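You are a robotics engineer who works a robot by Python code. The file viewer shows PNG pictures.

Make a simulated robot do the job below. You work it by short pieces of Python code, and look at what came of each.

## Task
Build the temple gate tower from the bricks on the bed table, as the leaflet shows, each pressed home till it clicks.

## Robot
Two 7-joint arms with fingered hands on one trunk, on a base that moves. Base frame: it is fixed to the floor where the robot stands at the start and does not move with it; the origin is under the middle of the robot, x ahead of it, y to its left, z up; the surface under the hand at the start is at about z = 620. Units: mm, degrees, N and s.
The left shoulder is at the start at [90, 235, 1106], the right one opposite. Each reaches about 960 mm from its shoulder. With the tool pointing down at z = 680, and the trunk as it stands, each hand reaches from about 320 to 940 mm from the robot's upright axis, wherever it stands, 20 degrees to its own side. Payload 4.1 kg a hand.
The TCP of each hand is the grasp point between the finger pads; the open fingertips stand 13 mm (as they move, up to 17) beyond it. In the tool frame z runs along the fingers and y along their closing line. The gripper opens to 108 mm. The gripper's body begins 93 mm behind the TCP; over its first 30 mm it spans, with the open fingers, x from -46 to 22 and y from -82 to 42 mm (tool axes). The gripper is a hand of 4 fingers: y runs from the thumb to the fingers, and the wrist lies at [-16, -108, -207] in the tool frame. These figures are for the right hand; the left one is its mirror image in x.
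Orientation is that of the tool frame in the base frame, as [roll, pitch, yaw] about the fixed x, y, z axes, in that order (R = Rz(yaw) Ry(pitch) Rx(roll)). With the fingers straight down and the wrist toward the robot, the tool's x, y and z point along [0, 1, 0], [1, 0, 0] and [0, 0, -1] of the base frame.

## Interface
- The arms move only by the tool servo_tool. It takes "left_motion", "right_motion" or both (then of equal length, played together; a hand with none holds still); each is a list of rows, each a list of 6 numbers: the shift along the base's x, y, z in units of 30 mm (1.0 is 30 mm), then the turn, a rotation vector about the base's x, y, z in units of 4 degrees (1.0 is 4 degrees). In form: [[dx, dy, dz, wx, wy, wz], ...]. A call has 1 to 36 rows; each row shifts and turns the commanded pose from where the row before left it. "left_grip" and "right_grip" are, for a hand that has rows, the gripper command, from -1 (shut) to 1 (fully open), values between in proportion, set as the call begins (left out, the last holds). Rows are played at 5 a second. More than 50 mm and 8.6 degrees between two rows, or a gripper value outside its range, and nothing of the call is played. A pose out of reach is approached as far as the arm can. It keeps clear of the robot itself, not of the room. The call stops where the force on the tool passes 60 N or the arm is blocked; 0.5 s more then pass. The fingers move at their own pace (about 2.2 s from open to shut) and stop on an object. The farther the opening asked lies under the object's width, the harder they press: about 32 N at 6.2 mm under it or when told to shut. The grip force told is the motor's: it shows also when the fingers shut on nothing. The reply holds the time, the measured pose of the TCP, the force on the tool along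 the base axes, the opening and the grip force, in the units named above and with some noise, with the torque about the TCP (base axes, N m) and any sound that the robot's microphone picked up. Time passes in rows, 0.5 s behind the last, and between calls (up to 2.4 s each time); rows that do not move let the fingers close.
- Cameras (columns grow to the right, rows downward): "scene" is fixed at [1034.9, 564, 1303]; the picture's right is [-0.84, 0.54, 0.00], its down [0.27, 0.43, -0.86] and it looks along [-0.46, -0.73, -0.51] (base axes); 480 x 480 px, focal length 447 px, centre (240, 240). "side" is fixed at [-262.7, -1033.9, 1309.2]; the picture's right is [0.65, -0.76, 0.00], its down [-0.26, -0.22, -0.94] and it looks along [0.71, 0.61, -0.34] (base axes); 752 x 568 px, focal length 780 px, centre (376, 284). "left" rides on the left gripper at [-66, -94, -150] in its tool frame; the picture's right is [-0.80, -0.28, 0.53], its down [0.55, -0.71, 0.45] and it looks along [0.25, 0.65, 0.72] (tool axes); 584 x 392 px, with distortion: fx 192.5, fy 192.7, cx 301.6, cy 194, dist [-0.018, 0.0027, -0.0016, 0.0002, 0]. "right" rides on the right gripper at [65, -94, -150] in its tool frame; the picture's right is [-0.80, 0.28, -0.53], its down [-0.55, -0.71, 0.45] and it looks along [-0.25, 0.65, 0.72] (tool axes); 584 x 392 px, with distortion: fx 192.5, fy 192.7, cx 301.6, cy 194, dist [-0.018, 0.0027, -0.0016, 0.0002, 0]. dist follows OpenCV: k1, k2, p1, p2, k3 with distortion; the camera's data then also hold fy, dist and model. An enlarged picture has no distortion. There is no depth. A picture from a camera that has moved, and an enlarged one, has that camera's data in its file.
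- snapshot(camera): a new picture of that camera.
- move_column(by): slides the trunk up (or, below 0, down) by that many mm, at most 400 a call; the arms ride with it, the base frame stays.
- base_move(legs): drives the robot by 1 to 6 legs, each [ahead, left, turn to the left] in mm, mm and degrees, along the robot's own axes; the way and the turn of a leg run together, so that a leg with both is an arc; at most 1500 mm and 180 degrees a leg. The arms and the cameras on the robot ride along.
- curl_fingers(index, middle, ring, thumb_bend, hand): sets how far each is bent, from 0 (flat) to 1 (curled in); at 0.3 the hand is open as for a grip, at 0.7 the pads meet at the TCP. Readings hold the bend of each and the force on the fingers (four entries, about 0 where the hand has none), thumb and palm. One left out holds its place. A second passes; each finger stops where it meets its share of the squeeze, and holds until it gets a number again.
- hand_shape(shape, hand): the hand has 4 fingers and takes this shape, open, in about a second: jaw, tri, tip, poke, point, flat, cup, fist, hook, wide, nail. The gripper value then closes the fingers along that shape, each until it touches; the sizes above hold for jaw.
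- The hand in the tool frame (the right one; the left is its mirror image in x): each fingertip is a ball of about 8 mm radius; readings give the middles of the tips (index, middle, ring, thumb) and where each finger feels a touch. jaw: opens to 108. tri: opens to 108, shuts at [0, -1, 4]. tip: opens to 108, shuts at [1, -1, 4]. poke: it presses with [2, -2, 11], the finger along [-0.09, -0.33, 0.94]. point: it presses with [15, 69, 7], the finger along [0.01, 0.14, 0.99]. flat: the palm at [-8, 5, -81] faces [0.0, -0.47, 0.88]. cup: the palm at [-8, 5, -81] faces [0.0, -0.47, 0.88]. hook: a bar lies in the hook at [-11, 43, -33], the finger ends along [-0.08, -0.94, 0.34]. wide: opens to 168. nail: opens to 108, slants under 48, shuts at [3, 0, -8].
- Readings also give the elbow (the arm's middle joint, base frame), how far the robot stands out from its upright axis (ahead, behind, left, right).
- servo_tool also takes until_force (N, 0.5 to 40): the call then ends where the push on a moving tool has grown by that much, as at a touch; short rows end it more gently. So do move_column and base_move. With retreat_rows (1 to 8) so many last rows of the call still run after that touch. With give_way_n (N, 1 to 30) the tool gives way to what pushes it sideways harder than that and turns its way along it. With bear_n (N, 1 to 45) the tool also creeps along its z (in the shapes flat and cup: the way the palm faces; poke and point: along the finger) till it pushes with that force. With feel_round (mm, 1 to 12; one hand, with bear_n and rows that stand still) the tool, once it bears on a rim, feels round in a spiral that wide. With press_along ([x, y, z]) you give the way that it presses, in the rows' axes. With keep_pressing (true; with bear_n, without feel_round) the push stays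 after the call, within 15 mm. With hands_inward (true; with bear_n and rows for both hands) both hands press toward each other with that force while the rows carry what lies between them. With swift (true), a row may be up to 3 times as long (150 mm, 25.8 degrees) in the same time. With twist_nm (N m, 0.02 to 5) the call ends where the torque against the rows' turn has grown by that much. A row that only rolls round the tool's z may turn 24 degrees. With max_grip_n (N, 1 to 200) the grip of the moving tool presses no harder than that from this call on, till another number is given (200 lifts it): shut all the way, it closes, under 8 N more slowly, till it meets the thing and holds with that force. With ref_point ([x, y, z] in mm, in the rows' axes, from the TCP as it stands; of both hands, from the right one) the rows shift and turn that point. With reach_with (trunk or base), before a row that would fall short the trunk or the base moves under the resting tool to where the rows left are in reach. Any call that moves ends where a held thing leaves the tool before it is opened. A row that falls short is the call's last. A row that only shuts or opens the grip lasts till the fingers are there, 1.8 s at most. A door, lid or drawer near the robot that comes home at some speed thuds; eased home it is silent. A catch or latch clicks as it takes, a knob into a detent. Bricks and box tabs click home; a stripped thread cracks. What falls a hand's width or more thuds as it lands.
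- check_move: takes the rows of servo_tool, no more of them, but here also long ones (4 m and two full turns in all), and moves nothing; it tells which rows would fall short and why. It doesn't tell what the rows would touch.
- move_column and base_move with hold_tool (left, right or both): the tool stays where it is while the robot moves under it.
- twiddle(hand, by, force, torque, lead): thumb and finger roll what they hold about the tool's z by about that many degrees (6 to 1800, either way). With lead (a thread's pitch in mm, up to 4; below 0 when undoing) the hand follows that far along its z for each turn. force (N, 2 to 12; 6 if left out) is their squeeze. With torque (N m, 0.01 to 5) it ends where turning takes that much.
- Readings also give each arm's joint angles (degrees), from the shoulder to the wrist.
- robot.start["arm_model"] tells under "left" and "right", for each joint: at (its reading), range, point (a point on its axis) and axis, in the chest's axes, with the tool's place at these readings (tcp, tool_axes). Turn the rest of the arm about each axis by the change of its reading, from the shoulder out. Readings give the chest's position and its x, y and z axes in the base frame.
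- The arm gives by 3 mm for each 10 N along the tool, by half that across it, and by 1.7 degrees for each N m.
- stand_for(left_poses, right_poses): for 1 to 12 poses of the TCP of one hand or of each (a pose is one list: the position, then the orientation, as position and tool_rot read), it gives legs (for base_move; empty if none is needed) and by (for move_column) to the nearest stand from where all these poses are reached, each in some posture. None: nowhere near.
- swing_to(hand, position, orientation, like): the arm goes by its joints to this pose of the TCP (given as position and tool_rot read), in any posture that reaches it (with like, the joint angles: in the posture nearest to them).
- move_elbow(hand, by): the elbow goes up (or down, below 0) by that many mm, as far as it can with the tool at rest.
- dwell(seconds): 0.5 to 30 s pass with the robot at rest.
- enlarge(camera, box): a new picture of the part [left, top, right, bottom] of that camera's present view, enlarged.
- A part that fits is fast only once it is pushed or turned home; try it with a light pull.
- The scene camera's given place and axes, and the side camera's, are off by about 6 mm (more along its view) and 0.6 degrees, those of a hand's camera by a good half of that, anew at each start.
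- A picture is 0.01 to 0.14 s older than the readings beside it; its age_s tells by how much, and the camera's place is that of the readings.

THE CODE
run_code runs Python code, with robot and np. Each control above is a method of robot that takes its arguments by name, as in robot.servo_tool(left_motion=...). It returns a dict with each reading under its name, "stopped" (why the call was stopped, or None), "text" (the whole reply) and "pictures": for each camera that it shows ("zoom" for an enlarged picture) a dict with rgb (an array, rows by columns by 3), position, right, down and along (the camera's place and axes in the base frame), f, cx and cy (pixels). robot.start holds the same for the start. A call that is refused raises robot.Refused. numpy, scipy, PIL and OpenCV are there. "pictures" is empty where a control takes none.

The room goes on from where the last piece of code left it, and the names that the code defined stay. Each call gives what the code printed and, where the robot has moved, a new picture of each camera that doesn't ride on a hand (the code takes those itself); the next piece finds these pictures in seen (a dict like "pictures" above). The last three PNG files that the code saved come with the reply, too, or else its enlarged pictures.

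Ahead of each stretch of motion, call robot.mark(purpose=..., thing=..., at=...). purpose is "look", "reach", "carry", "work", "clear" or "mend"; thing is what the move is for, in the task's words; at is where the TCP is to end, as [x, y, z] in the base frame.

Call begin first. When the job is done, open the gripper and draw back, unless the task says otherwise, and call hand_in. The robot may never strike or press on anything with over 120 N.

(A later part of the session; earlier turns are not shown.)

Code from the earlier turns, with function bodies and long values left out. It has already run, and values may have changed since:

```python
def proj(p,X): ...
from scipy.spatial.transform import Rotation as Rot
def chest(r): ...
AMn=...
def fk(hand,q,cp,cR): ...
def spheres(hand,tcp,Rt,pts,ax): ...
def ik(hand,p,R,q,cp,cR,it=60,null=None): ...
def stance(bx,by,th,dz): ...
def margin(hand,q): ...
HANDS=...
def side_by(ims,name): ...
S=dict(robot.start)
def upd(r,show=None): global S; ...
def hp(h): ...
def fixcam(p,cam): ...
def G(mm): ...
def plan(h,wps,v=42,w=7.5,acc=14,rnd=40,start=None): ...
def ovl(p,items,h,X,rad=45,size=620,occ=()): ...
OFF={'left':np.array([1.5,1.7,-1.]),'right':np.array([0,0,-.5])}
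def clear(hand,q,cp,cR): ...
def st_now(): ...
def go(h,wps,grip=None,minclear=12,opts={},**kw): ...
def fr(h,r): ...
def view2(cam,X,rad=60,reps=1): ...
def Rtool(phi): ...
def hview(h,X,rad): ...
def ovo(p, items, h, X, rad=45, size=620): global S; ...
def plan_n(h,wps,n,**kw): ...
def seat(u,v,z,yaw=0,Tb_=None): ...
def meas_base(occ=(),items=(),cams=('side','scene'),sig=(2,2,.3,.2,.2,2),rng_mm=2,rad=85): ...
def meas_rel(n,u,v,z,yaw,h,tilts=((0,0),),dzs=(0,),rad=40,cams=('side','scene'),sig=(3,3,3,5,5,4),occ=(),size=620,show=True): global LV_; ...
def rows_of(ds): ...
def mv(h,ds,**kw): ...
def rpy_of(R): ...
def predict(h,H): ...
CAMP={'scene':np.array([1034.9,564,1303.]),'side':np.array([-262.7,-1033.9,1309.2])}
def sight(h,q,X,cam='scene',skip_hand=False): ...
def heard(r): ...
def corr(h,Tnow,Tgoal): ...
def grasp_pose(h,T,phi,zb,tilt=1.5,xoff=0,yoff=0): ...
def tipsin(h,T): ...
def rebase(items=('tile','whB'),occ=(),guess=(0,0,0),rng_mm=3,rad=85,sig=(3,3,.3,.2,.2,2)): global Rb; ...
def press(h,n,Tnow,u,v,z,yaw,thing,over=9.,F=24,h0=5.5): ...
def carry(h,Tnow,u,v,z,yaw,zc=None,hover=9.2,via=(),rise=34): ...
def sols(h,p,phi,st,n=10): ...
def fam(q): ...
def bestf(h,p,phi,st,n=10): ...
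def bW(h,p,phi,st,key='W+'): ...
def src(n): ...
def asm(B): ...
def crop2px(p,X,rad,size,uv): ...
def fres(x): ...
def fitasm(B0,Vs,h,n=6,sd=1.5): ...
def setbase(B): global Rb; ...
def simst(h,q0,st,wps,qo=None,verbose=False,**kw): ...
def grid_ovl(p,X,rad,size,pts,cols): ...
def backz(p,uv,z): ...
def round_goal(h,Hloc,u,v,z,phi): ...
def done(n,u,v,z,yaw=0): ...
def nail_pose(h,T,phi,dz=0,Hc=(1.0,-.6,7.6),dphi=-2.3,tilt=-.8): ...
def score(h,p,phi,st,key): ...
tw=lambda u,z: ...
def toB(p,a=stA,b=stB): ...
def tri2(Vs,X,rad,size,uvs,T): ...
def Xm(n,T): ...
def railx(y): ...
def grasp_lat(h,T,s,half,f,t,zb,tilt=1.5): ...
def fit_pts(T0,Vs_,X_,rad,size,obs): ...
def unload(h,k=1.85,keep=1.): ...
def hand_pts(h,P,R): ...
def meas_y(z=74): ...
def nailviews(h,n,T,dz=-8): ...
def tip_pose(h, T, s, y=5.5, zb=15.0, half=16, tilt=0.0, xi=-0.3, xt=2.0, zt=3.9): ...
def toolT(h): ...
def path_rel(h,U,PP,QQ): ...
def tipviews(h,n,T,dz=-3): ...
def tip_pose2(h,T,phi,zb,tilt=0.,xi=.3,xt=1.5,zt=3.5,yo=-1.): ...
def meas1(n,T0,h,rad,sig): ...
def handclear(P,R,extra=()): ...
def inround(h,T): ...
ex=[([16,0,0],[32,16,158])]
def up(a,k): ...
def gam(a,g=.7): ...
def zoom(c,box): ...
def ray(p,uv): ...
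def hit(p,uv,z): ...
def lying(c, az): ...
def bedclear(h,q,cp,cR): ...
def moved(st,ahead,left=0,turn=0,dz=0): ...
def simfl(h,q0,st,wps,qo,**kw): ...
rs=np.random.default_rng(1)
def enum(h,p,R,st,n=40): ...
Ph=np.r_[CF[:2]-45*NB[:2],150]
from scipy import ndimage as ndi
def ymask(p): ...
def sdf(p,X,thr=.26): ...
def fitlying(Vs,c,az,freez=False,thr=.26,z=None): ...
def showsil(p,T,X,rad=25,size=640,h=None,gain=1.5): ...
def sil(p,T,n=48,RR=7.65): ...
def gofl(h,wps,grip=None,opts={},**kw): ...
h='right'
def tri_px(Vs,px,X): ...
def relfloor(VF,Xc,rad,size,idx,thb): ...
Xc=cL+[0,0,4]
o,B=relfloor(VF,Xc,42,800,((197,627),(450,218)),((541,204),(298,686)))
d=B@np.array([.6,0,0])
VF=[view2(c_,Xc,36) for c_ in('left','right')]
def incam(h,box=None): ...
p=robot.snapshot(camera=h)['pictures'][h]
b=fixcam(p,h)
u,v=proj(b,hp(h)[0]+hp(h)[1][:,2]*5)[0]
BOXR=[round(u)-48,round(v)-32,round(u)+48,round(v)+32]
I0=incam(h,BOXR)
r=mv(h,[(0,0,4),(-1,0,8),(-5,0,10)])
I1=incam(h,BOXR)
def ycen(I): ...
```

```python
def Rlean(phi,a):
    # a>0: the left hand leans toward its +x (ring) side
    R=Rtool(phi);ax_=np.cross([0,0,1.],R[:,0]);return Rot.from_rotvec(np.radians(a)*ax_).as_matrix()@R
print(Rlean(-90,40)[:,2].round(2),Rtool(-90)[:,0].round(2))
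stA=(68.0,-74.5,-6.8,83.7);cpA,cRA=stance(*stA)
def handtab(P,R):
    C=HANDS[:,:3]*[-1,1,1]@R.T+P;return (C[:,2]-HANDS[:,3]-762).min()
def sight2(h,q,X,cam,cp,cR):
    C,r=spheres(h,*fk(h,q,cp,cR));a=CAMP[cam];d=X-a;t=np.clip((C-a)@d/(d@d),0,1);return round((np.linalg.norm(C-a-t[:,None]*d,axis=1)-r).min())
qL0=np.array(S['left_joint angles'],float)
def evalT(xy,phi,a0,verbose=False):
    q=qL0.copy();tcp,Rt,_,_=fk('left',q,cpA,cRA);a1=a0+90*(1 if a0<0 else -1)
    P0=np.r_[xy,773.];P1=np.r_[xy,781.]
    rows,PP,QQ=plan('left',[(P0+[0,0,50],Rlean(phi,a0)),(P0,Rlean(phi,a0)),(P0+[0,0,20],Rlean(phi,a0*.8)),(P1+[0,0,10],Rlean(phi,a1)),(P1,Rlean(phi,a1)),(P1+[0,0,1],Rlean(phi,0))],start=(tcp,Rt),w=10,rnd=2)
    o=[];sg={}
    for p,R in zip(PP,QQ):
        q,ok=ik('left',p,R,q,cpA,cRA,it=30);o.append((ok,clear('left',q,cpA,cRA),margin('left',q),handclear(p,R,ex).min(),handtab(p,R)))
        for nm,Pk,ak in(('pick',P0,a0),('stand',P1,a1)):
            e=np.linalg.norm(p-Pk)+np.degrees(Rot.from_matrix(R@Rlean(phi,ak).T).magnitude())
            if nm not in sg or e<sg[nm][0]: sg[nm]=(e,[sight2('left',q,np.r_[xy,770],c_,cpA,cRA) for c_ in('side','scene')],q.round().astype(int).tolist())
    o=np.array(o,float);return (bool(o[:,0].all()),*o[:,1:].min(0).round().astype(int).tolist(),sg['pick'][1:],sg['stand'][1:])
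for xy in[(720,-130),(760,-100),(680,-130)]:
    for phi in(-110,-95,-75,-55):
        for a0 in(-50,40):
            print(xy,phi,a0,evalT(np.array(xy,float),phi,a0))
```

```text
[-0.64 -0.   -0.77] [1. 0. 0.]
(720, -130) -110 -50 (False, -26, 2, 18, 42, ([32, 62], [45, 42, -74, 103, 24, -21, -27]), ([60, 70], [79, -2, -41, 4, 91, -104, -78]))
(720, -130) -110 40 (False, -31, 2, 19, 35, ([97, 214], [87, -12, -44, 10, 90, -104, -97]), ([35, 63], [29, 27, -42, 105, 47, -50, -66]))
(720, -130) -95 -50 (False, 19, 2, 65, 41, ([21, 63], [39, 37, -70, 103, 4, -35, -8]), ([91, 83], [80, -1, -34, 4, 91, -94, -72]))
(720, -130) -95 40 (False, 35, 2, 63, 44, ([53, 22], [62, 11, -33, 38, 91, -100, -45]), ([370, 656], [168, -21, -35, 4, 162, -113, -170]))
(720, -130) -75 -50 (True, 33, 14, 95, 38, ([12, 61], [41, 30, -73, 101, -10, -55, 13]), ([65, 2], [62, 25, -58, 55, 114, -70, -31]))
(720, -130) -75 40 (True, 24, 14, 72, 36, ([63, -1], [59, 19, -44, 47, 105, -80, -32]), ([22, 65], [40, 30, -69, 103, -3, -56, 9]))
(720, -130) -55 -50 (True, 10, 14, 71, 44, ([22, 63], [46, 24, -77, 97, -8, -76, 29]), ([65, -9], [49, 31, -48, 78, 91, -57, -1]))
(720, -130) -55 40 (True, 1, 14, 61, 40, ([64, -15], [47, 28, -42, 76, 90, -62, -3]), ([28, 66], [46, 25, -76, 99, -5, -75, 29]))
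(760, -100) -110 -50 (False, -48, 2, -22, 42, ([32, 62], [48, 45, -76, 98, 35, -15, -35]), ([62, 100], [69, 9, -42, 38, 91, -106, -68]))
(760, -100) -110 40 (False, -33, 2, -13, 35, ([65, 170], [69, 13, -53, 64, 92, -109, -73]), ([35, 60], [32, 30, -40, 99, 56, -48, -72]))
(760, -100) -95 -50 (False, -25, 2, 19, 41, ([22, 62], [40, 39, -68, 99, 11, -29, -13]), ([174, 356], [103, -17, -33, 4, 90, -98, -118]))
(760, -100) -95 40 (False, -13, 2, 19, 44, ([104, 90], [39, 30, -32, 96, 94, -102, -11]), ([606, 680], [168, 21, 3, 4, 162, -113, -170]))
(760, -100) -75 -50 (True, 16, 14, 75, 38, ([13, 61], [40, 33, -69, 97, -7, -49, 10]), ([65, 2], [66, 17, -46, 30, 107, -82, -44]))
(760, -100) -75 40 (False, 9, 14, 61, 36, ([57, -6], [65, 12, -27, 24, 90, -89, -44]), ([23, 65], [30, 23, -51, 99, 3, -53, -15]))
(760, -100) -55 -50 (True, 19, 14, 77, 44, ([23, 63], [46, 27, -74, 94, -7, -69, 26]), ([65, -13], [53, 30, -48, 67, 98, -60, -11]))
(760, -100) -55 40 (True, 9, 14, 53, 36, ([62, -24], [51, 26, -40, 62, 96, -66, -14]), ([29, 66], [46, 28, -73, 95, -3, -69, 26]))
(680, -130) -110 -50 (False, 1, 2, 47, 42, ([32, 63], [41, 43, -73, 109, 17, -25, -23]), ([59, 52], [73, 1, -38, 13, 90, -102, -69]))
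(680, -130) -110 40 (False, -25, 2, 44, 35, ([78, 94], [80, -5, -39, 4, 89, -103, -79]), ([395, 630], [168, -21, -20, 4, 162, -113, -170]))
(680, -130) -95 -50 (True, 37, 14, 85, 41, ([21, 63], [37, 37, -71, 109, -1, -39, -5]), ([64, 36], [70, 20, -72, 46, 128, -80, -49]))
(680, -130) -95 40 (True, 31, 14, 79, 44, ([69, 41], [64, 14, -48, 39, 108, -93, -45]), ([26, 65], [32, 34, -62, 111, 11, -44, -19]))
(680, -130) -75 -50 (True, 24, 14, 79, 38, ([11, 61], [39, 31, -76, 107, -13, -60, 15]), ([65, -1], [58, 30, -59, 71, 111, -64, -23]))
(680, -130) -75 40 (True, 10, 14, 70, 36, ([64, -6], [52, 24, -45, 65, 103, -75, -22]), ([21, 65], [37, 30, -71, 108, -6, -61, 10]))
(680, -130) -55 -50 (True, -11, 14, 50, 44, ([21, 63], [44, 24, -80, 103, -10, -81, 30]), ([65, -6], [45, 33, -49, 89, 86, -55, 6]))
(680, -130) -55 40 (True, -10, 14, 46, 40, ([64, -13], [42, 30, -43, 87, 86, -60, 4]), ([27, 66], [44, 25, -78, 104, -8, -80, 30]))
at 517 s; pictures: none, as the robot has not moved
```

```python
qR0=np.array(S['right_joint angles'],float)
for xy in[(690,-105),(700,-115)]:
    for phi in(-90,-85,-80):
        print(xy,phi,evalT(np.array(xy,float),phi,-52))
print('left wait')
QW={}
for W,ph in[((530,150,900),-70),((540,190,900),-70),((520,110,900),-80)]:
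    QW[W]=simst('left',qL0,stA,[(np.array(W,float),ph)])
for W in QW:
  for ph in(5,15):
    print(W,ph,end=' ');simst('right',qR0,stA,[([590,-300,860],45),([680,-115,830],ph),([690,-105,776],ph)],qo=QW[W])
simst('right',qR0,stA,[([590,-300,860],45),([680,-115,830],8),([690,-105,776],8)],qo=QW[(530,150,900)],verbose=True)
```

```text
(690, -105) -90 (True, 25, 14, 68, 34, ([17, 62], [34, 38, -70, 108, -7, -41, -1]), ([65, 27], [68, 26, -71, 52, 127, -76, -45]))
(690, -105) -85 (True, 23, 14, 68, 34, ([12, 60], [35, 37, -71, 108, -10, -46, 5]), ([65, 18], [65, 29, -67, 59, 123, -71, -39]))
(690, -105) -80 (True, 21, 14, 67, 43, ([23, 71], [37, 36, -73, 109, -12, -53, 9]), ([65, 6], [62, 30, -64, 63, 119, -69, -33]))
(700, -115) -90 (True, 28, 14, 74, 34, ([16, 62], [36, 37, -70, 106, -6, -40, -1]), ([65, 28], [69, 22, -70, 45, 127, -78, -47]))
(700, -115) -85 (True, 29, 14, 79, 34, ([12, 60], [36, 35, -71, 106, -9, -46, 5]), ([65, 20], [66, 26, -66, 54, 123, -73, -40]))
(700, -115) -80 (True, 27, 14, 78, 43, ([23, 71], [38, 35, -73, 107, -11, -53, 9]), ([65, 8], [63, 28, -63, 58, 119, -70, -34]))
left wait
9 rows ok False clear 74.0 margin 2.0 other 999.0 q [ 16.  85. -28. 142.  80. -49.  -5.] elbow [ 288.  519. 1143.]
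10 rows ok True clear 72.0 margin 3.0 other 999.0 q [ 15.  92. -29. 139.  90. -42. -15.] elbow [ 274.  525. 1189.]
8 rows ok False clear 75.0 margin 2.0 other 999.0 q [ 23.  79. -33. 142.  83. -55. -10.] elbow [ 322.  503. 1114.]
(530, 150, 900) 5 16 rows ok False clear -27.0 margin 2.0 other 142.0 q [ 107.   13. -144.  100.   25.  -35.  151.] elbow [ 510. -288. 1276.]
(530, 150, 900) 15 16 rows ok False clear -27.0 margin 2.0 other 158.0 q [ 106.   15. -145.   98.   14.  -30.  150.] elbow [ 511. -306. 1273.]
(540, 190, 900) 5 16 rows ok False clear -27.0 margin 2.0 other 177.0 q [ 107.   13. -144.  100.   25.  -35.  151.] elbow [ 510. -288. 1276.]
(540, 190, 900) 15 16 rows ok False clear -27.0 margin 2.0 other 194.0 q [ 106.   15. -145.   98.   14.  -30.  150.] elbow [ 511. -306. 1273.]
(520, 110, 900) 5 16 rows ok False clear -27.0 margin 2.0 other 104.0 q [ 107.   13. -144.  100.   25.  -35.  151.] elbow [ 510. -288. 1276.]
(520, 110, 900) 15 16 rows ok False clear -27.0 margin 2.0 other 119.0 q [ 106.   15. -145.   98.   14.  -30.  150.] elbow [ 511. -306. 1273.]
   [ 642. -427.  642.] 58 [ 44.  54. -80.  64. -49.  32.  97.] True -27 62 [ 324. -608. 1022.]
   [ 640. -422.  650.] 57 [ 44.  55. -80.  67. -50.  31. 100.] True -18 65 [ 324. -612. 1030.]
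   [ 635. -410.  670.] 56 [ 47.  57. -83.  72. -52.  28. 106.] True 2 64 [ 325. -621. 1049.]
   [ 628. -393.  701.] 54 [ 51.  61. -87.  80. -56.  24. 117.] True 27 55 [ 330. -630. 1080.]
   [ 620. -373.  734.] 52 [ 58.  63. -93.  87. -61.  21. 128.] True 24 44 [ 338. -635. 1117.]
   [ 612. -354.  767.] 51 [  66.   65. -100.   93.  -67.   17.  142.] True 20 30 [ 350. -633. 1157.]
   [ 604. -335.  800.] 49 [  76.   66. -108.   99.  -74.   14.  157.] True 25 15 [ 364. -625. 1202.]
   [ 597. -316.  832.] 47 [  91.   63. -123.  104.  -76.    8.  170.] True 37 2 [ 387. -598. 1266.]
   [ 597. -291.  852.] 44 [ 106.   54. -142.  107.  -63.   -5.  170.] True 45 2 [ 420. -538. 1328.]
   [ 610. -259.  853.] 37 [ 108.   49. -145.  113.  -28.  -16.  144.] False 56 2 [ 440. -506. 1334.]
   [ 627. -225.  848.] 30 [ 108.   42. -145.  114.  -11.  -24.  139.] True 61 2 [ 461. -469. 1330.]
   [ 643. -190.  842.] 23 [ 110.   35. -145.  113.   -1.  -29.  143.] True 59 2 [ 480. -418. 1332.]
   [ 660. -155.  837.] 16 [ 112.   27. -145.  111.    9.  -32.  147.] True 70 2 [ 492. -365. 1332.]
   [ 676. -124.  828.] 9 [ 113.   19. -144.  108.   20.  -33.  150.] True 86 3 [ 498. -315. 1327.]
   [ 685. -110.  804.] 8 [ 110.   16. -144.  103.   22.  -33.  150.] True 98 3 [ 504. -298. 1303.]
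   [ 689. -106.  784.] 8 [ 108.   14. -144.  101.   22.  -34.  150.] True 96 3 [ 509. -295. 1283.]
   [ 690. -105.  776.] 8 [ 107.   14. -144.  100.   22.  -34.  150.] True 95 3 [ 510. -293. 1275.]
16 rows ok False clear -27.0 margin 2.0 other 146.0 q [ 107.   14. -144.  100.   22.  -34.  150.] elbow [ 510. -293. 1275.]
at 517 s; pictures: none, as the robot has not moved
```

```python
def enumA(h,p,R,n=50):
    rg=AMn[h]['rg'];o={}
    for i in range(n):
        q,ok=ik(h,p,R,rs.uniform(rg[:,0]*.85+rg[:,1]*.15,rg[:,0]*.15+rg[:,1]*.85),cpA,cRA,it=120)
        if ok:
            m_,c_=margin(h,q),clear(h,q,cpA,cRA);k=('+' if q[5]>0 else '-',int(q[6]//60));sc=min(m_*2,c_)
            if k not in o or sc>o[k][0]: o[k]=(round(sc),round(m_),round(c_),q.round().astype(int).tolist())
    return o
for ph in(5,20,35,60,185):
    print(ph)
    for k,v_ in sorted(enumA('right',np.array([695,-112,776.]),Rtool(ph)).items()): print('    ',k,v_)
```

```text
5
     ('+', -3) (30, 15, 46, [57, 25, -61, 89, -149, 73, -121])
     ('+', -2) (56, 34, 56, [89, 25, -105, 86, -130, 50, -88])
     ('+', -1) (4, 2, 101, [115, 0, -145, 84, -126, 22, -44])
     ('-', 0) (65, 33, 80, [40, 14, -56, 97, 11, -82, 58])
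     ('-', 1) (87, 43, 101, [67, 29, -91, 101, 27, -68, 92])
20
     ('+', -3) (5, 3, 34, [34, 9, -25, 90, -161, 78, -169])
     ('+', -2) (36, 36, 36, [89, 28, -105, 85, -128, 39, -104])
     ('-', -1) (4, 2, 78, [24, -21, -13, 91, -10, -81, -5])
     ('-', 0) (77, 44, 77, [49, 25, -68, 100, 25, -69, 57])
     ('-', 1) (77, 43, 77, [60, 30, -82, 101, 28, -61, 70])
35
     ('+', -3) (7, 32, 7, [93, 27, -115, 82, -117, 21, -121])
     ('+', -2) (27, 13, 53, [107, 15, -134, 85, -147, 13, -68])
     ('+', 2) (10, 5, 35, [30, 1, -11, 87, -159, 80, 162])
     ('-', -1) (36, 18, 53, [28, -5, -25, 94, 13, -82, -4])
     ('-', 0) (53, 44, 53, [63, 33, -85, 100, 35, -49, 55])
     ('-', 1) (53, 30, 53, [86, 32, -117, 98, 25, -29, 91])
60
     ('+', -1) (4, 2, 11, [104, 19, -130, 88, 162, 2, -43])
     ('+', 1) (11, 20, 11, [91, 30, -127, 86, 4, 1, 98])
     ('+', 2) (8, 19, 8, [34, 1, -7, 77, -145, 83, 134])
     ('-', -2) (7, 3, 8, [107, 12, -144, 74, -124, -16, -108])
     ('-', -1) (11, 43, 11, [43, 20, -48, 94, 50, -67, -6])
     ('-', 0) (11, 39, 11, [82, 34, -108, 96, 57, -19, 35])
     ('-', 1) (11, 24, 11, [89, 31, -123, 92, 35, -6, 65])
185
at 517 s; pictures: none, as the robot has not moved
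```

```python
stN=st_now();sh=np.array([stA[0]-stN[0],stA[1]-stN[1],600.]);print(stN,sh)
WL=np.array([630,265,905.])
wl=[(WL-sh,-55)];wr=[(np.r_[Ph[:2],150],None)]
n=12
A=plan_n('left',wl,n);B_=plan_n('right',wr,n)
cp,cR=chest(S)
for hh,Z in(('left',A),('right',B_)):
    q=np.array(S[hh+'_joint angles']);bc=[];mg=[]
    for p,R in zip(Z[1],Z[2]): q,ok=ik(hh,p,R,q,cp,cR);bc.append(bedclear(hh,q,cp,cR));mg.append(margin(hh,q))
    print(hh,round(min(bc)),round(min(mg)),q.round(),[round(bedclear(hh,q,*stance(*moved(stN,0,0,0,z_)))) for z_ in range(0,601,100)],'room at the table',round(clear(hh,q,cpA,cRA)))
print(robot.check_move(left_motion=A[0].tolist(),right_motion=B_[0].tolist())['text'][:100],np.abs(A[0]).max(0),np.abs(B_[0]).max(0))
```

```text
(-302.2, -30.9, -6.7, np.float64(-517.0)) [370.2 -43.6 600. ]
left 135 10 [ 17.  88. -25. 121.  93. -47. -15.] [127, 127, 127, 133, 184, 263, 352] room at the table 182
right 50 58 [ 52.  68. -84.  86. -55.  30. 114.] [75, 75, 75, 75, 75, 109, 190] room at the table 47
every row is in reach
left fingertips at the last pose, as now bent (base frame): [[266.0, 301.0, 30 [0.18 1.23 0.29 0.   0.   0.13] [0.12 0.02 0.4  0.   0.   0.  ]
at 517 s; pictures: scene, side
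```

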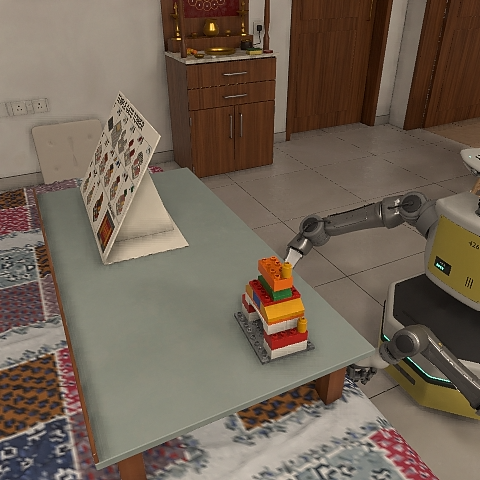

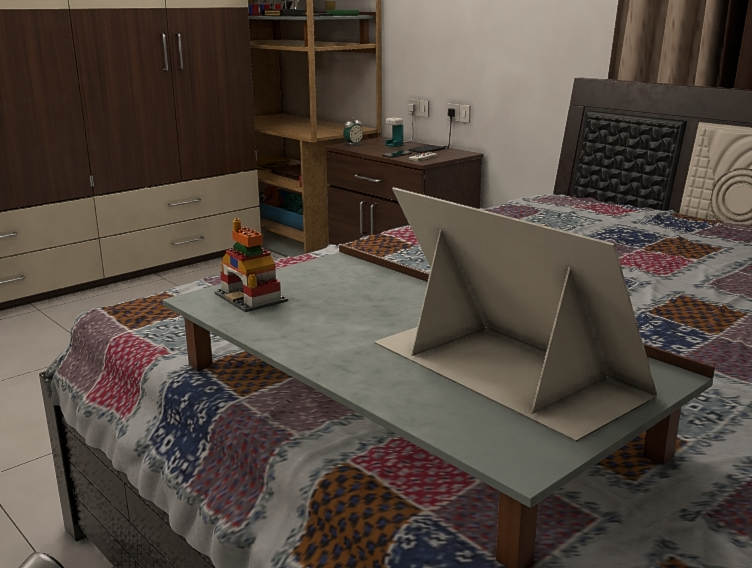

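```python
robot.mark(purpose='mend',thing='round yellow brick',at=[float(Ph[0]),float(Ph[1]),750.])
r=upd(robot.servo_tool(left_motion=A[0].tolist(),right_motion=B_[0].tolist(),left_grip=G(32)),'right');upd(r,'left');fr('right',r)
c1=ycen(incam('right',BOXR));print(c1)
assert not r['stopped'] and np.abs(c1[0]-[187,282]).max()<5
r=upd(robot.move_column(by=400),'right');c1=ycen(incam('right',BOXR));print(c1)
assert not r['stopped'] and np.abs(c1[0]-[187,282]).max()<8
r=upd(robot.move_column(by=200),'right');fr('right',r)
I1=incam('right',BOXR);print(ycen(I1));side_by([gam(up(I0,1.4)),gam(up(I1,1.4))],'a.png')
```

```text
t 520.0 right p [229.7, -378.6, 148.8] rot [-179.7, 0.0, 147.9] F [0.5, -0.3, -0.6] gap 19.5 gf 5.7 | stop: None | left joints allow a turn about the tool's z of: [180.0, -150.0] right joints allow a turn about the tool's z of: [20.0, -360.0]
t 520.0 left p [258.9, 311.0, 304.6] rot [179.9, 0.1, 35.1] F [0.5, -0.3, 0.6] gap 30.8 gf 0.0 | stop: None | left joints allow a turn about the tool's z of: [180.0, -150.0] right joints allow a turn about the tool's z of: [20.0, -360.0]
   tips [[1.6, 17.1, 4.2], [-9.5, -3.1, -64.0], [-27.1, -4.8, -70.1], [1.0, -17.0, 2.8]] ff [5.0, 0.0, 0.1, 0.0, 4.7, 0.1] touch [[0.4, 13.5, 4.6], None, None, [0.2, -10.2, 2.2]] M [0.02, 0.02, 0.01] bend [0.62, 1.0, 1.0, 0.63]
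(array([184.8, 283.3]), 9843)
t 525.3 right p [229.2, -378.7, 547.8] rot [-179.7, -0.1, 147.9] F [-0.3, -0.7, 0.1] gap 19.4 gf 5.9 | stop: None | 
(array([186.6, 282.9]), 9879)
t 528.4 right p [230.8, -379.5, 747.7] rot [-179.7, -0.1, 147.9] F [0.3, 0.0, -0.1] gap 18.1 gf 5.6 | stop: None | 
   tips [[1.6, 17.1, 4.2], [-9.5, -3.1, -64.0], [-27.1, -4.8, -70.1], [1.0, -17.0, 2.8]] ff [5.0, 0.0, 0.0, 0.1, 4.4, 0.0] touch [[1.1, 13.1, 3.5], None, None, [0.2, -10.7, 3.0]] M [-0.02, -0.01, -0.01] bend [0.63, 1.0, 1.0, 0.63]
(array([184.3, 297.8]), 12919)
at 528 s; pictures: scene, side, a.png
```

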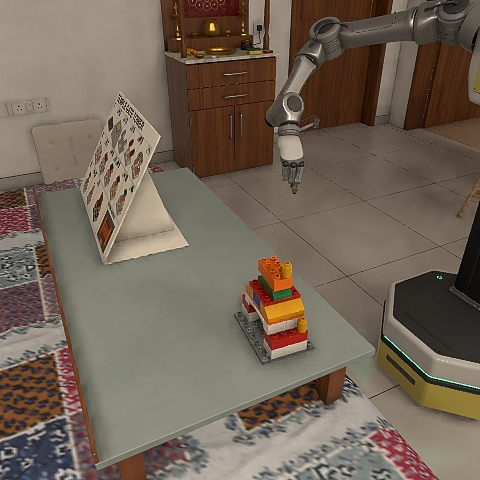

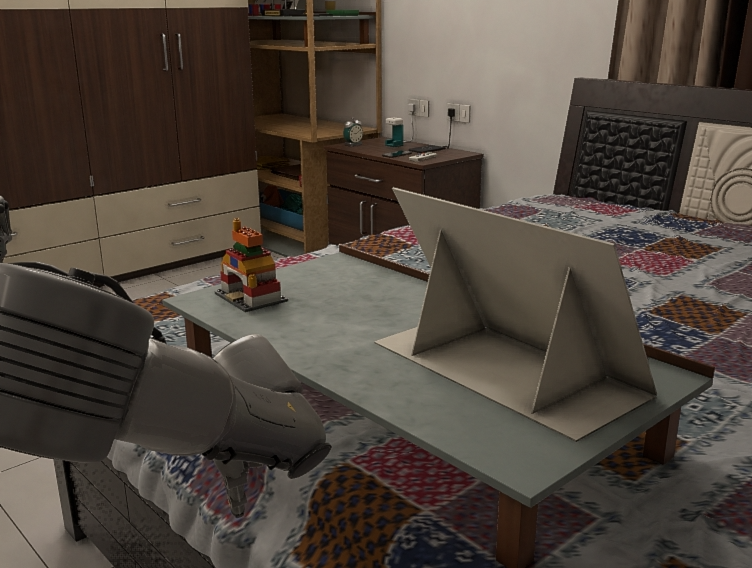

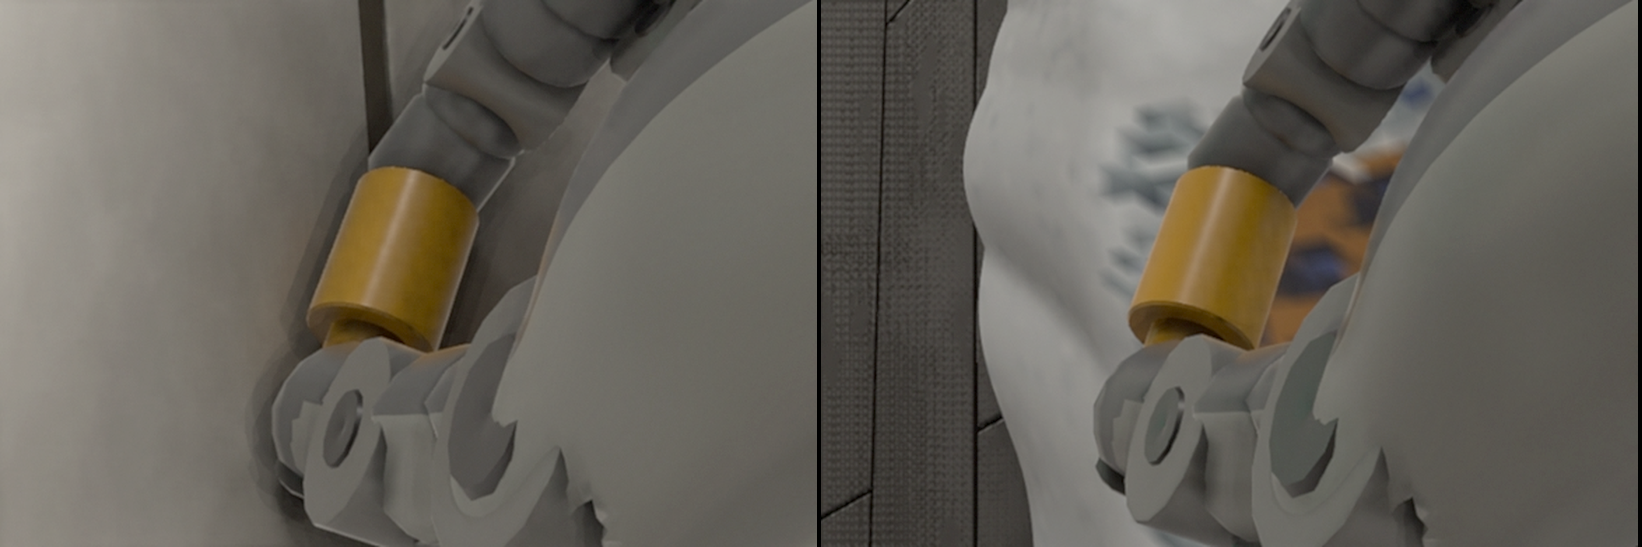

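```python
stN=st_now();cpN,cRN=stance(*stN);sh=np.array([stA[0]-stN[0],stA[1]-stN[1],0.])
LAY=np.array([698,-112,776.]);phl=6
qL_,ok=ik('right',LAY,Rtool(phl),[58,25,-78,100,22,-73,80],cpA,cRA);print(qL_.round(),ok,clear('right',qL_,cpA,cRA))
qP=qL_
for z_ in(20,40,60,85): qP,ok=ik('right',LAY+[0,0,z_],Rtool(phl),qP,cpA,cRA)
print(qP.round(),margin('right',qP),clear('right',qP,cpA,cRA))
q0=np.array(S['right_joint angles']);ql=np.array(S['left_joint angles']);Co,ro=spheres('left',*fk('left',ql,cpN,cRN))
for t_ in np.linspace(0,1,7):
    q=q0*(1-t_)+qP*t_;tcp,Rt,pts,ax_=fk('right',q,cpN,cRN);C,r_=spheres('right',tcp,Rt,pts,ax_)
    print(tcp.round(),'bed',round(bedclear('right',q,cpN,cRN)),'room',round(clear('right',q,cpN,cRN)),'oth',round((np.linalg.norm(C[:,None]-Co[None],axis=2)-r_[:,None]-ro[None]).min()))
print('drive',[(round(clear('right',qP,*stance(*moved(stN,a_)))),round(clear('left',ql,*stance(*moved(stN,a_))))) for a_ in range(0,400,65)],'left hand to tower',handclear(WL,Rtool(-55),ex).min())
```

```text
[ 57.  26. -79.  99.  24. -73.  79.] True 97.24714481202875
[ 63.  29. -74. 107.  31. -81.  79.] 34.312043013434476 76.7812240791702
[ 238. -377.  753.] bed 192 room 244 oth 372
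[ 322. -275.  813.] bed 235 room 233 oth 372
[ 382. -208.  869.] bed 281 room 234 oth 372
[ 417. -165.  899.] bed 301 room 243 oth 372
[ 422. -131.  899.] bed 309 room 255 oth 371
[392. -98. 879.] bed 293 room 273 oth 316
[328. -67. 857.] bed 274 room 302 oth 268
drive [(302, 406), (257, 360), (221, 320), (193, 285), (145, 240), (105, 204), (69, 181)] left hand to tower 103.0
at 528 s; pictures: none, as the robot has not moved
```

```python
Pt=LAY+[0,0,85]-sh
robot.mark(purpose='mend',thing='round yellow brick',at=[float(a) for a in LAY+[0,0,85]])
r=upd(robot.swing_to(hand='right',position=[float(a) for a in Pt],orientation=[float(a) for a in rpy_of(Rtool(phl))],like=qP.tolist()),'right');fr('right',r);print(S['right_joint angles'])
I1=incam('right',BOXR);print(ycen(I1));side_by([gam(up(I0,1.4)),gam(up(I1,1.4))],'a.png')
q=np.array(S['right_joint angles']);cl_=[round(clear('right',q,*stance(*moved(st_now(),a_)))) for a_ in range(0,400,65)];print(cl_)
assert not r['stopped'] and min(cl_)>40 and S['right_finger forces'][0]>3
r=upd(robot.base_move(legs=[[372,0,0]]),'right');fr('right',r);print(S['robot x, y, heading'],hp('left')[0])
```

```text
t 534.2 right p [327.3, -68.2, 860.9] rot [-179.8, -0.2, 95.7] F [-0.1, -0.1, 0.2] gap 19.3 gf 5.7 | stop: None | 
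   tips [[0.8, 15.6, 3.8], [-9.5, -3.1, -64.0], [-27.1, -4.8, -70.1], [1.0, -17.0, 2.8]] ff [5.8, 0.1, 0.0, 0.0, 4.5, 0.0] touch [[-0.6, 13.1, 3.9], None, None, [0.1, -9.7, 1.5]] M [-0.02, 0.03, 0.03] bend [0.63, 1.0, 1.0, 0.63]
[61.8, 28.0, -71.2, 106.5, 30.9, -82.0, 76.5]
(array([184.3, 217.2]), 14531)
[305, 262, 227, 186, 139, 101, 67]
t 537.6 right p [700.3, -113.3, 860.5] rot [-179.8, -0.2, 95.8] F [0.3, -0.2, 0.4] gap 18.7 gf 5.8 | stop: None | 
   tips [[0.8, 15.6, 3.8], [-9.5, -3.1, -64.0], [-27.1, -4.8, -70.1], [1.0, -17.0, 2.8]] ff [5.7, 0.1, 0.0, 0.1, 4.4, 0.1] touch [[0.4, 13.5, 3.2], None, None, [-0.4, -10.0, 2.8]] M [0.02, -0.02, -0.03] bend [0.63, 1.0, 1.0, 0.63]
[62.6, -77.1, -7.2] [633.1 265.8 904.5]
at 538 s; pictures: scene, side, a.png
```

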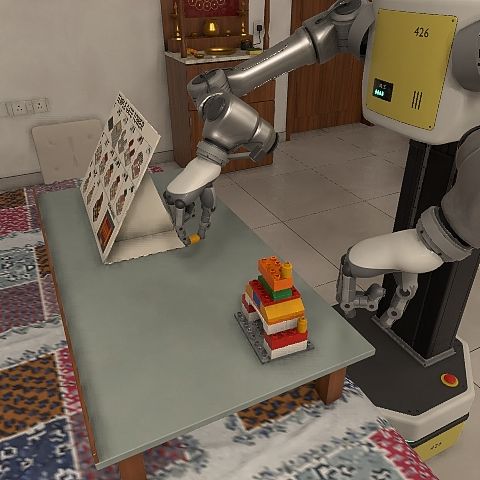

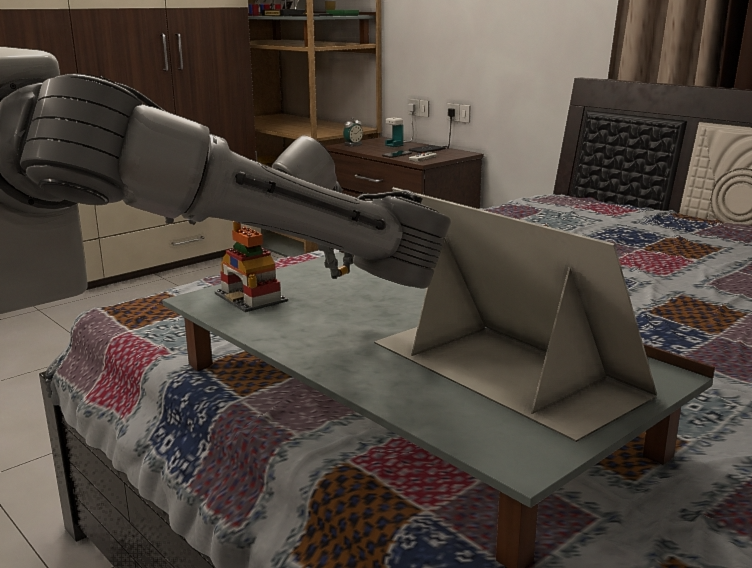

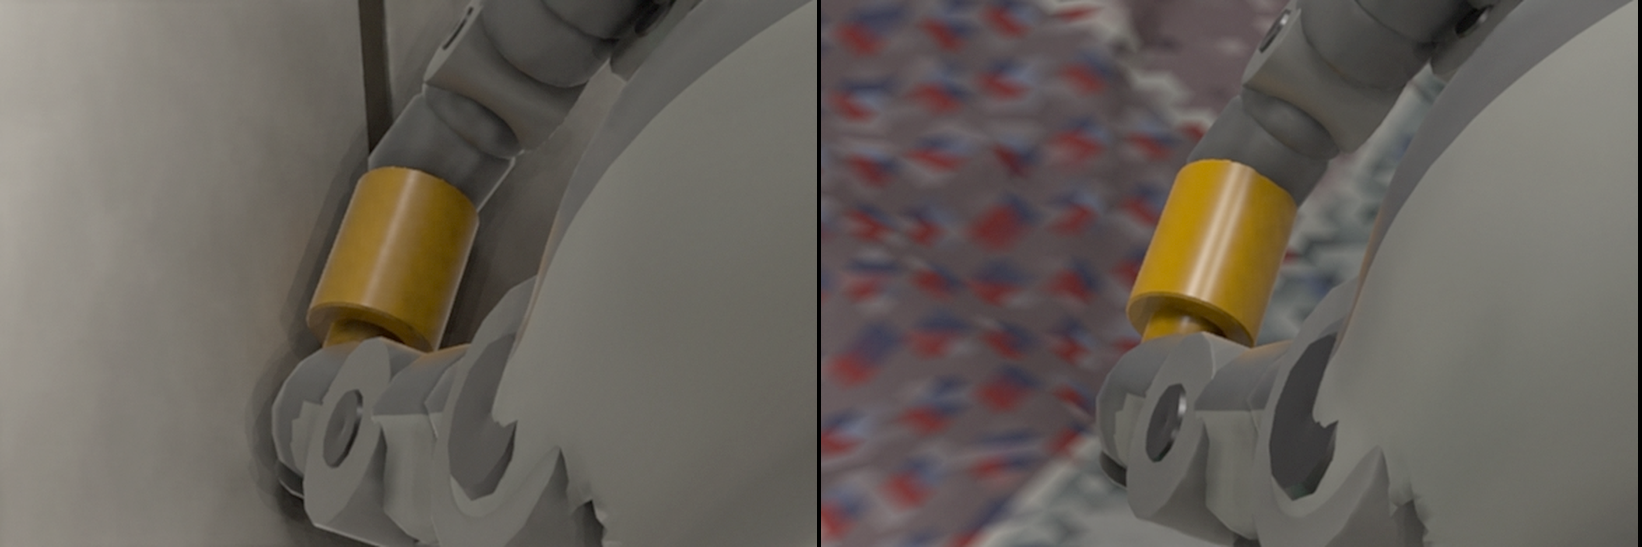

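```python
h='right';p0=hp(h)[0]
robot.mark(purpose='mend',thing='round yellow brick',at=[float(p0[0]),float(p0[1]),775.])
r=go(h,[(np.r_[p0[:2],783],None)],v=24,acc=9)
r=mv(h,[(0,0,-3),(0,0,-2.5),(0,0,-2),(0,0,-2),(0,0,-1.5),(0,0,-1.5)],until_force=3);fr(h,r)
X=hp(h)[0]+OFF[h]+[0,0,-4]
Vs=[view2(c_,X,36) for c_ in('side','scene')]+[hview(h,X,36)]
side_by([gam(ovo(p_,[],h,X,32,640),.8) for p_ in Vs],'a.png')
c,az,f_=fitlying(Vs[:2],np.r_[X[:2],770],phl+180,True);print(c,az,f_)
```

```text
t 539.3 right p [700.3, -112.0, 783.5] rot [-179.8, -0.1, 95.8] F [0.7, 0.4, 0.3] gap 18.7 gf 6.0 | stop: None | right joints allow a turn about the tool's z of: [120.0, -150.0]
   err [ 0.  -1.3 -0.5] q [56.3, 25.5, -75.6, 99.5, 23.8, -74.8, 77.1] clear 95 sim 74
t 540.8 right p [701.1, -114.5, 776.6] rot [-179.8, -0.2, 95.8] F [0.1, -0.6, -0.1] gap 19.4 gf 5.5 | stop: stopped in row 5 (right hand): the force on the tool changed by as much as was asked; the commanded pose now lies on the row's line, as far along as the tool got | right joints allow a turn about the tool's z of: [120.0, -60.0] stopped in row 5 (right hand): the force on the tool changed by as much as was asked; the commanded pose now lies on the row's line, as far along as the tool got
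   tips [[0.8, 15.6, 3.8], [-9.5, -3.1, -64.0], [-27.1, -4.8, -70.1], [1.0, -17.0, 2.8]] ff [6.2, 0.1, 0.0, 0.1, 4.4, 0.0] touch [[1.7, 12.9, 4.0], None, None, [-0.8, -11.0, 2.9]] M [0.02, 0.01, -0.03] bend [0.64, 1.0, 1.0, 0.63]
[ 707.1  -110.74  770.52] 185.85370545907216 1.540642593924877
at 541 s; pictures: scene, side, a.png
```

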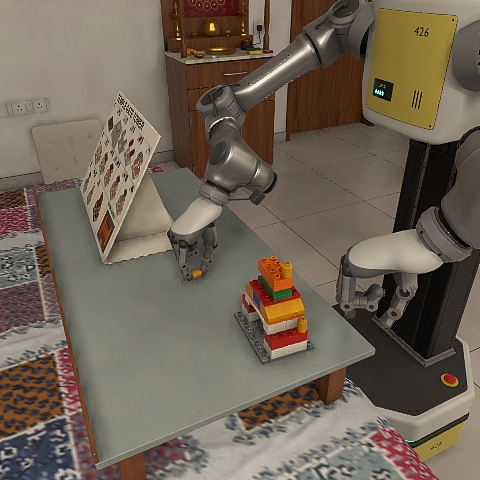

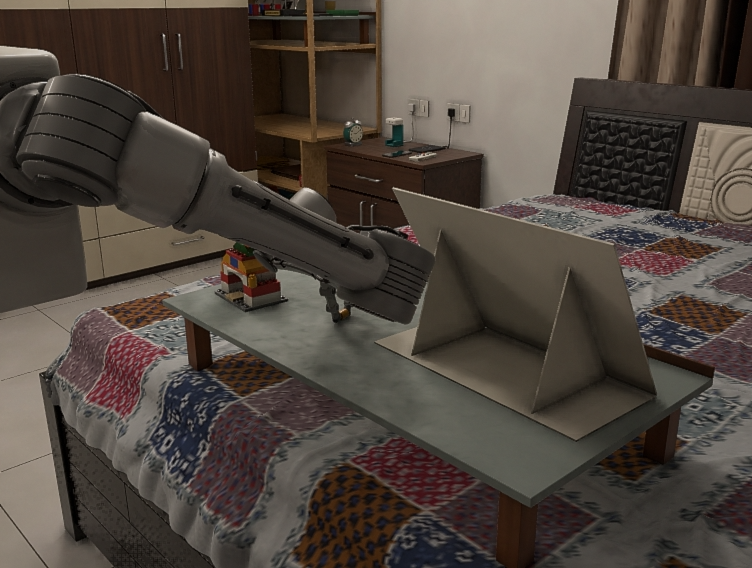

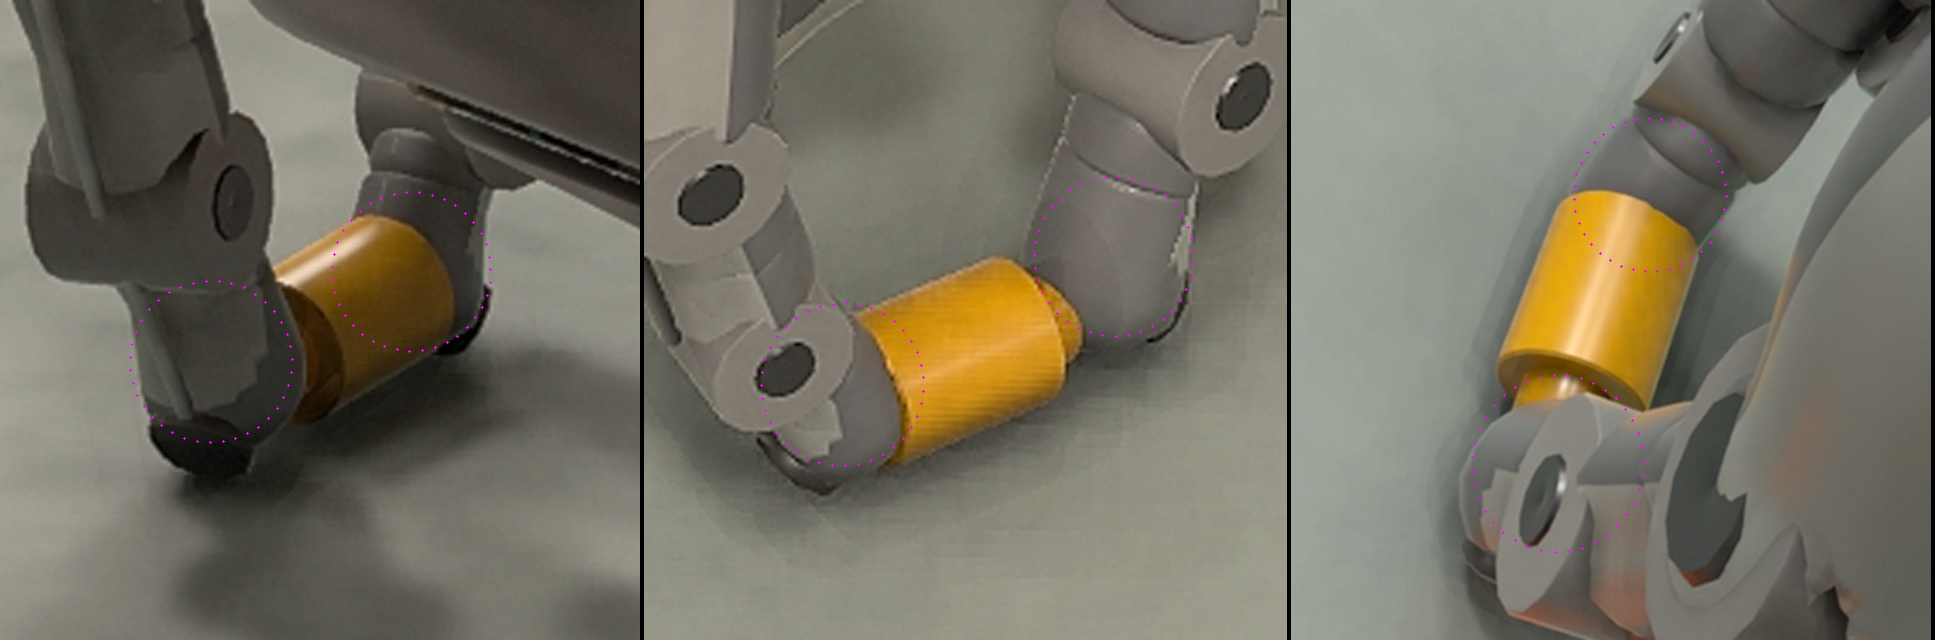

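```python
r=mv(h,[(0,0,-1.4)]);fr(h,r)
r=mv(h,[(0,0,0)]*4,right_grip=G(34));fr(h,r)
Vs=[view2(c_,X,40) for c_ in('side','scene')]+[hview(h,X,40)]
side_by([gam(ovo(p_,[],h,X,36,640),.8) for p_ in Vs],'a.png')
c,az,f_=fitlying(Vs[1:2],np.r_[X[:2],769.8],phl+180);print(c,az,f_)
c,az,f_=fitlying([view2('scene',X,40)],c,az);print(c,az,f_)
```

```text
t 541.5 right p [701.3, -114.4, 776.4] rot [-179.9, -0.2, 95.7] F [-0.2, 0.2, 4.0] gap 19.4 gf 6.3 | stop: None | right joints allow a turn about the tool's z of: [120.0, -60.0]
   tips [[0.8, 15.6, 3.8], [-9.5, -3.1, -64.0], [-27.1, -4.8, -70.1], [1.0, -17.0, 2.8]] ff [10.6, 0.0, 0.0, 0.0, 4.9, 0.0] touch [[1.2, 14.8, 6.5], None, None, [-0.2, -10.8, 3.6]] M [0.05, -0.08, -0.04] bend [0.64, 1.0, 1.0, 0.63]
t 543.9 right p [702.1, -113.6, 776.8] rot [-179.8, -0.1, 95.7] F [-0.5, 0.1, 0.5] gap 33.2 gf 0.0 | stop: None | right joints allow a turn about the tool's z of: [120.0, -60.0]
   tips [[1.2, 21.7, 3.9], [-9.6, -5.2, -54.0], [-27.4, -7.8, -61.5], [-1.7, -20.8, 2.1]] ff [0.4, 0.0, 0.0, 0.0, 0.0, 0.0] touch [[4.0, 24.4, 12.0], None, None, None] M [0.01, 0.0, -0.01] bend [0.59, 0.95, 0.96, 0.59]
[ 709.62 -111.38  769.8 ] 184.4518590002918 0.8333209222866244
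[ 709.61 -111.35  769.8 ] 184.30756538610692 0.8205325821251203
at 544 s; pictures: scene, side, a.png
```

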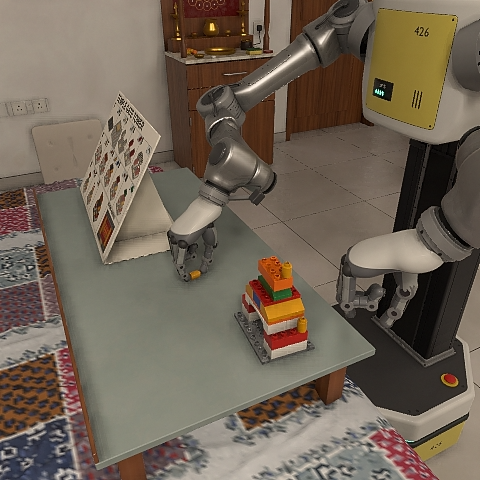

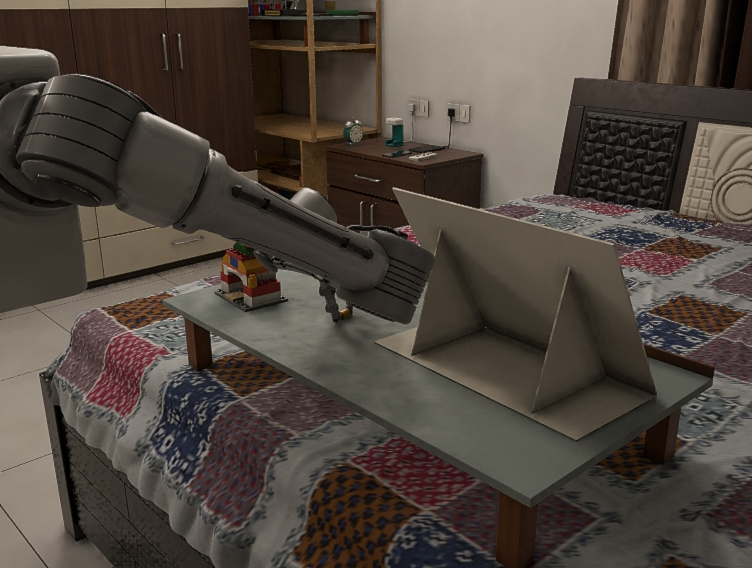

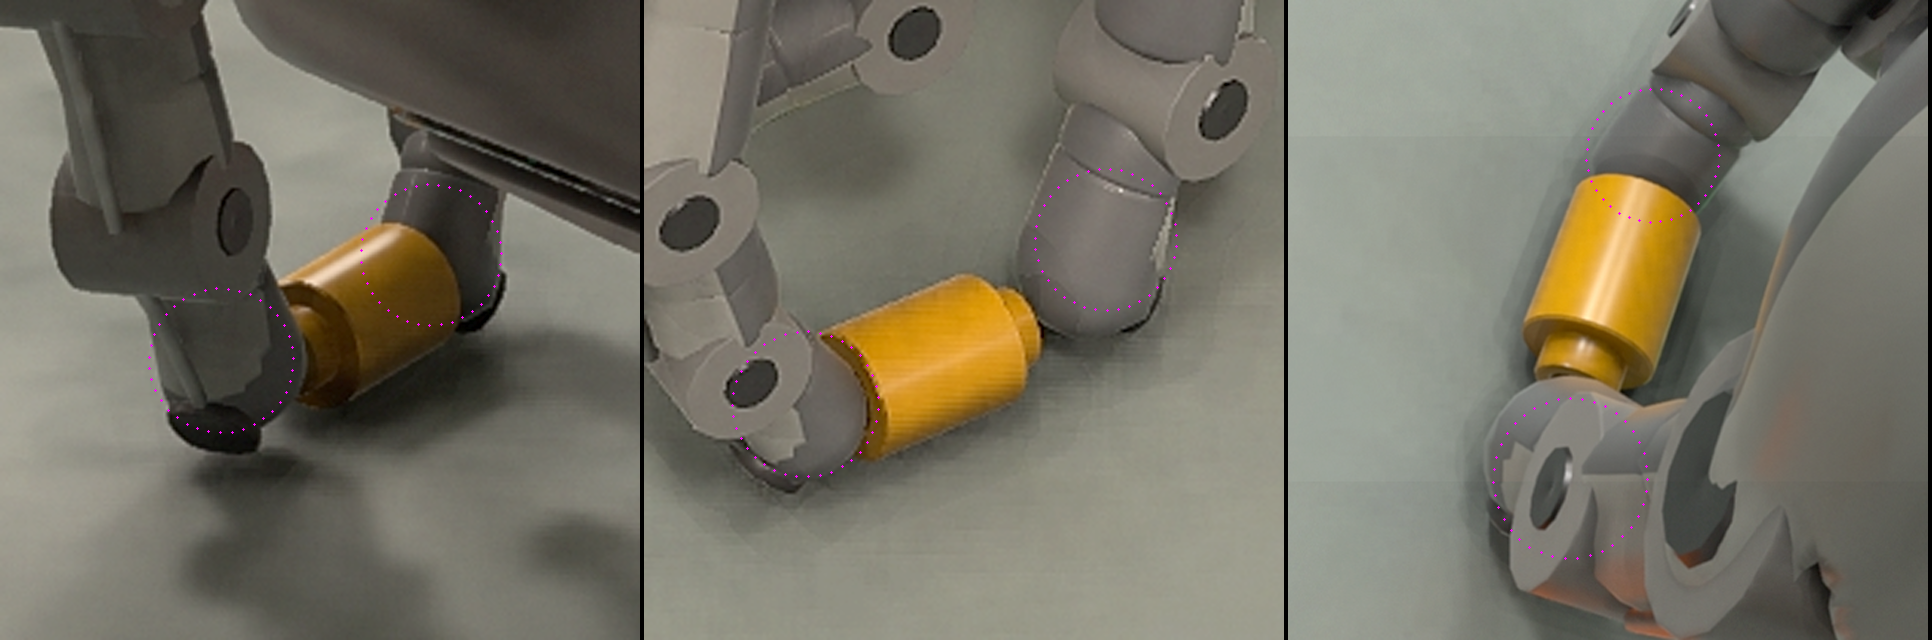

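```python
cL=np.array([709.6,-111.4,769.8]);AZ=184.4
cp,cR=chest(S);p0,R0=hp('right');q0=np.array(S['right_joint angles'],float)
tg=[cL,cL+[0,0,25],seat(-24,8,140)[:3,3],seat(-24,8,160)[:3,3],seat(0,0,60)[:3,3]]
out=[]
for W in[(500,-400,900),(480,-450,850),(520,-480,950),(450,-550,900),(420,-600,820),(520,-380,1000),(350,-620,850),(560,-520,1050)]:
    for ph in(6,-25):
        rows,PP,QQ=plan('right',[(p0+[0,0,50],None),([610,-190,870],None),(np.array(W,float),ph)]);q=q0.copy();o=[]
        for p,R in zip(PP,QQ): q,ok=ik('right',p,R,q,cp,cR,it=30);o.append((ok,clear('right',q,cp,cR),margin('right',q)))
        o=np.array(o,float);print(W,ph,len(rows),bool(o[:,0].all()),o[:,1:].min(0).round(),[sight2('right',q,x,'side',cp,cR) for x in tg],q.round())
```

```text
(500, -400, 900) 6 13 False [69.  2.] [12, 7, -17, -25, 13] [ 33.  84. -58. 142.  30. -63.  73.]
(500, -400, 900) -25 13 False [69.  2.] [-28, -39, -5, -1, -35] [  22.   56.  -39.  142.   23. -108.   83.]
(480, -450, 850) 6 14 False [68.  2.] [-6, -18, -14, -20, 10] [ 25.  90. -62. 142.  20. -49.  74.]
(480, -450, 850) -25 14 False [68.  2.] [-35, -45, -44, -37, -26] [ 21.  76. -54. 142.  18. -84.  95.]
(520, -480, 950) 6 15 False [67.  2.] [51, 43, 26, 18, 52] [ 35.  98. -53. 141.  47. -48.  62.]
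(520, -480, 950) -25 15 False [65.  2.] [8, 5, -20, -29, 10] [ 29.  83. -40. 142.  41. -85.  89.]
(450, -550, 900) 6 17 False [69.  2.] [16, 7, 55, 49, 75] [ 18. 112. -59. 137.  22. -22.  76.]
(450, -550, 900) -25 17 False [69.  2.] [13, 0, 18, 14, 36] [  5. 104. -40. 142.  24. -56.  99.]
(420, -600, 820) 6 18 True [69.  3.] [15, 11, 18, 12, 37] [ -4. 106. -50. 121. -12. -11. 101.]
(420, -600, 820) -25 18 False [69.  2.] [-18, -19, 5, 1, 23] [  4. 103. -57. 133.   4. -43. 110.]
(520, -380, 1000) 6 13 False [53.  2.] [29, 20, -15, -22, 14] [ 37.  77. -34. 142.  54. -81.  65.]
(520, -380, 1000) -25 13 False [61.  2.] [21, 9, -17, -26, 9] [  43.   63.  -38.  142.   47. -113.   95.]
(350, -620, 850) 6 19 False [68.  2.] [-7, -12, 0, -2, 14] [  95.  124. -145.  117.  -62.    7.  140.]
(350, -620, 850) -25 19 False [68.  2.] [-29, -27, 35, 34, 39] [ -7. 120. -59. 133. -23. -32. 141.]
(560, -520, 1050) 6 16 True [38.  5.] [86, 78, 48, 39, 76] [ 48. 101. -45. 133.  75. -53.  44.]
(560, -520, 1050) -25 16 True [40.  3.] [71, 64, 28, 19, 58] [ 46.  92. -40. 137.  61. -80.  81.]
at 544 s; pictures: none, as the robot has not moved
```

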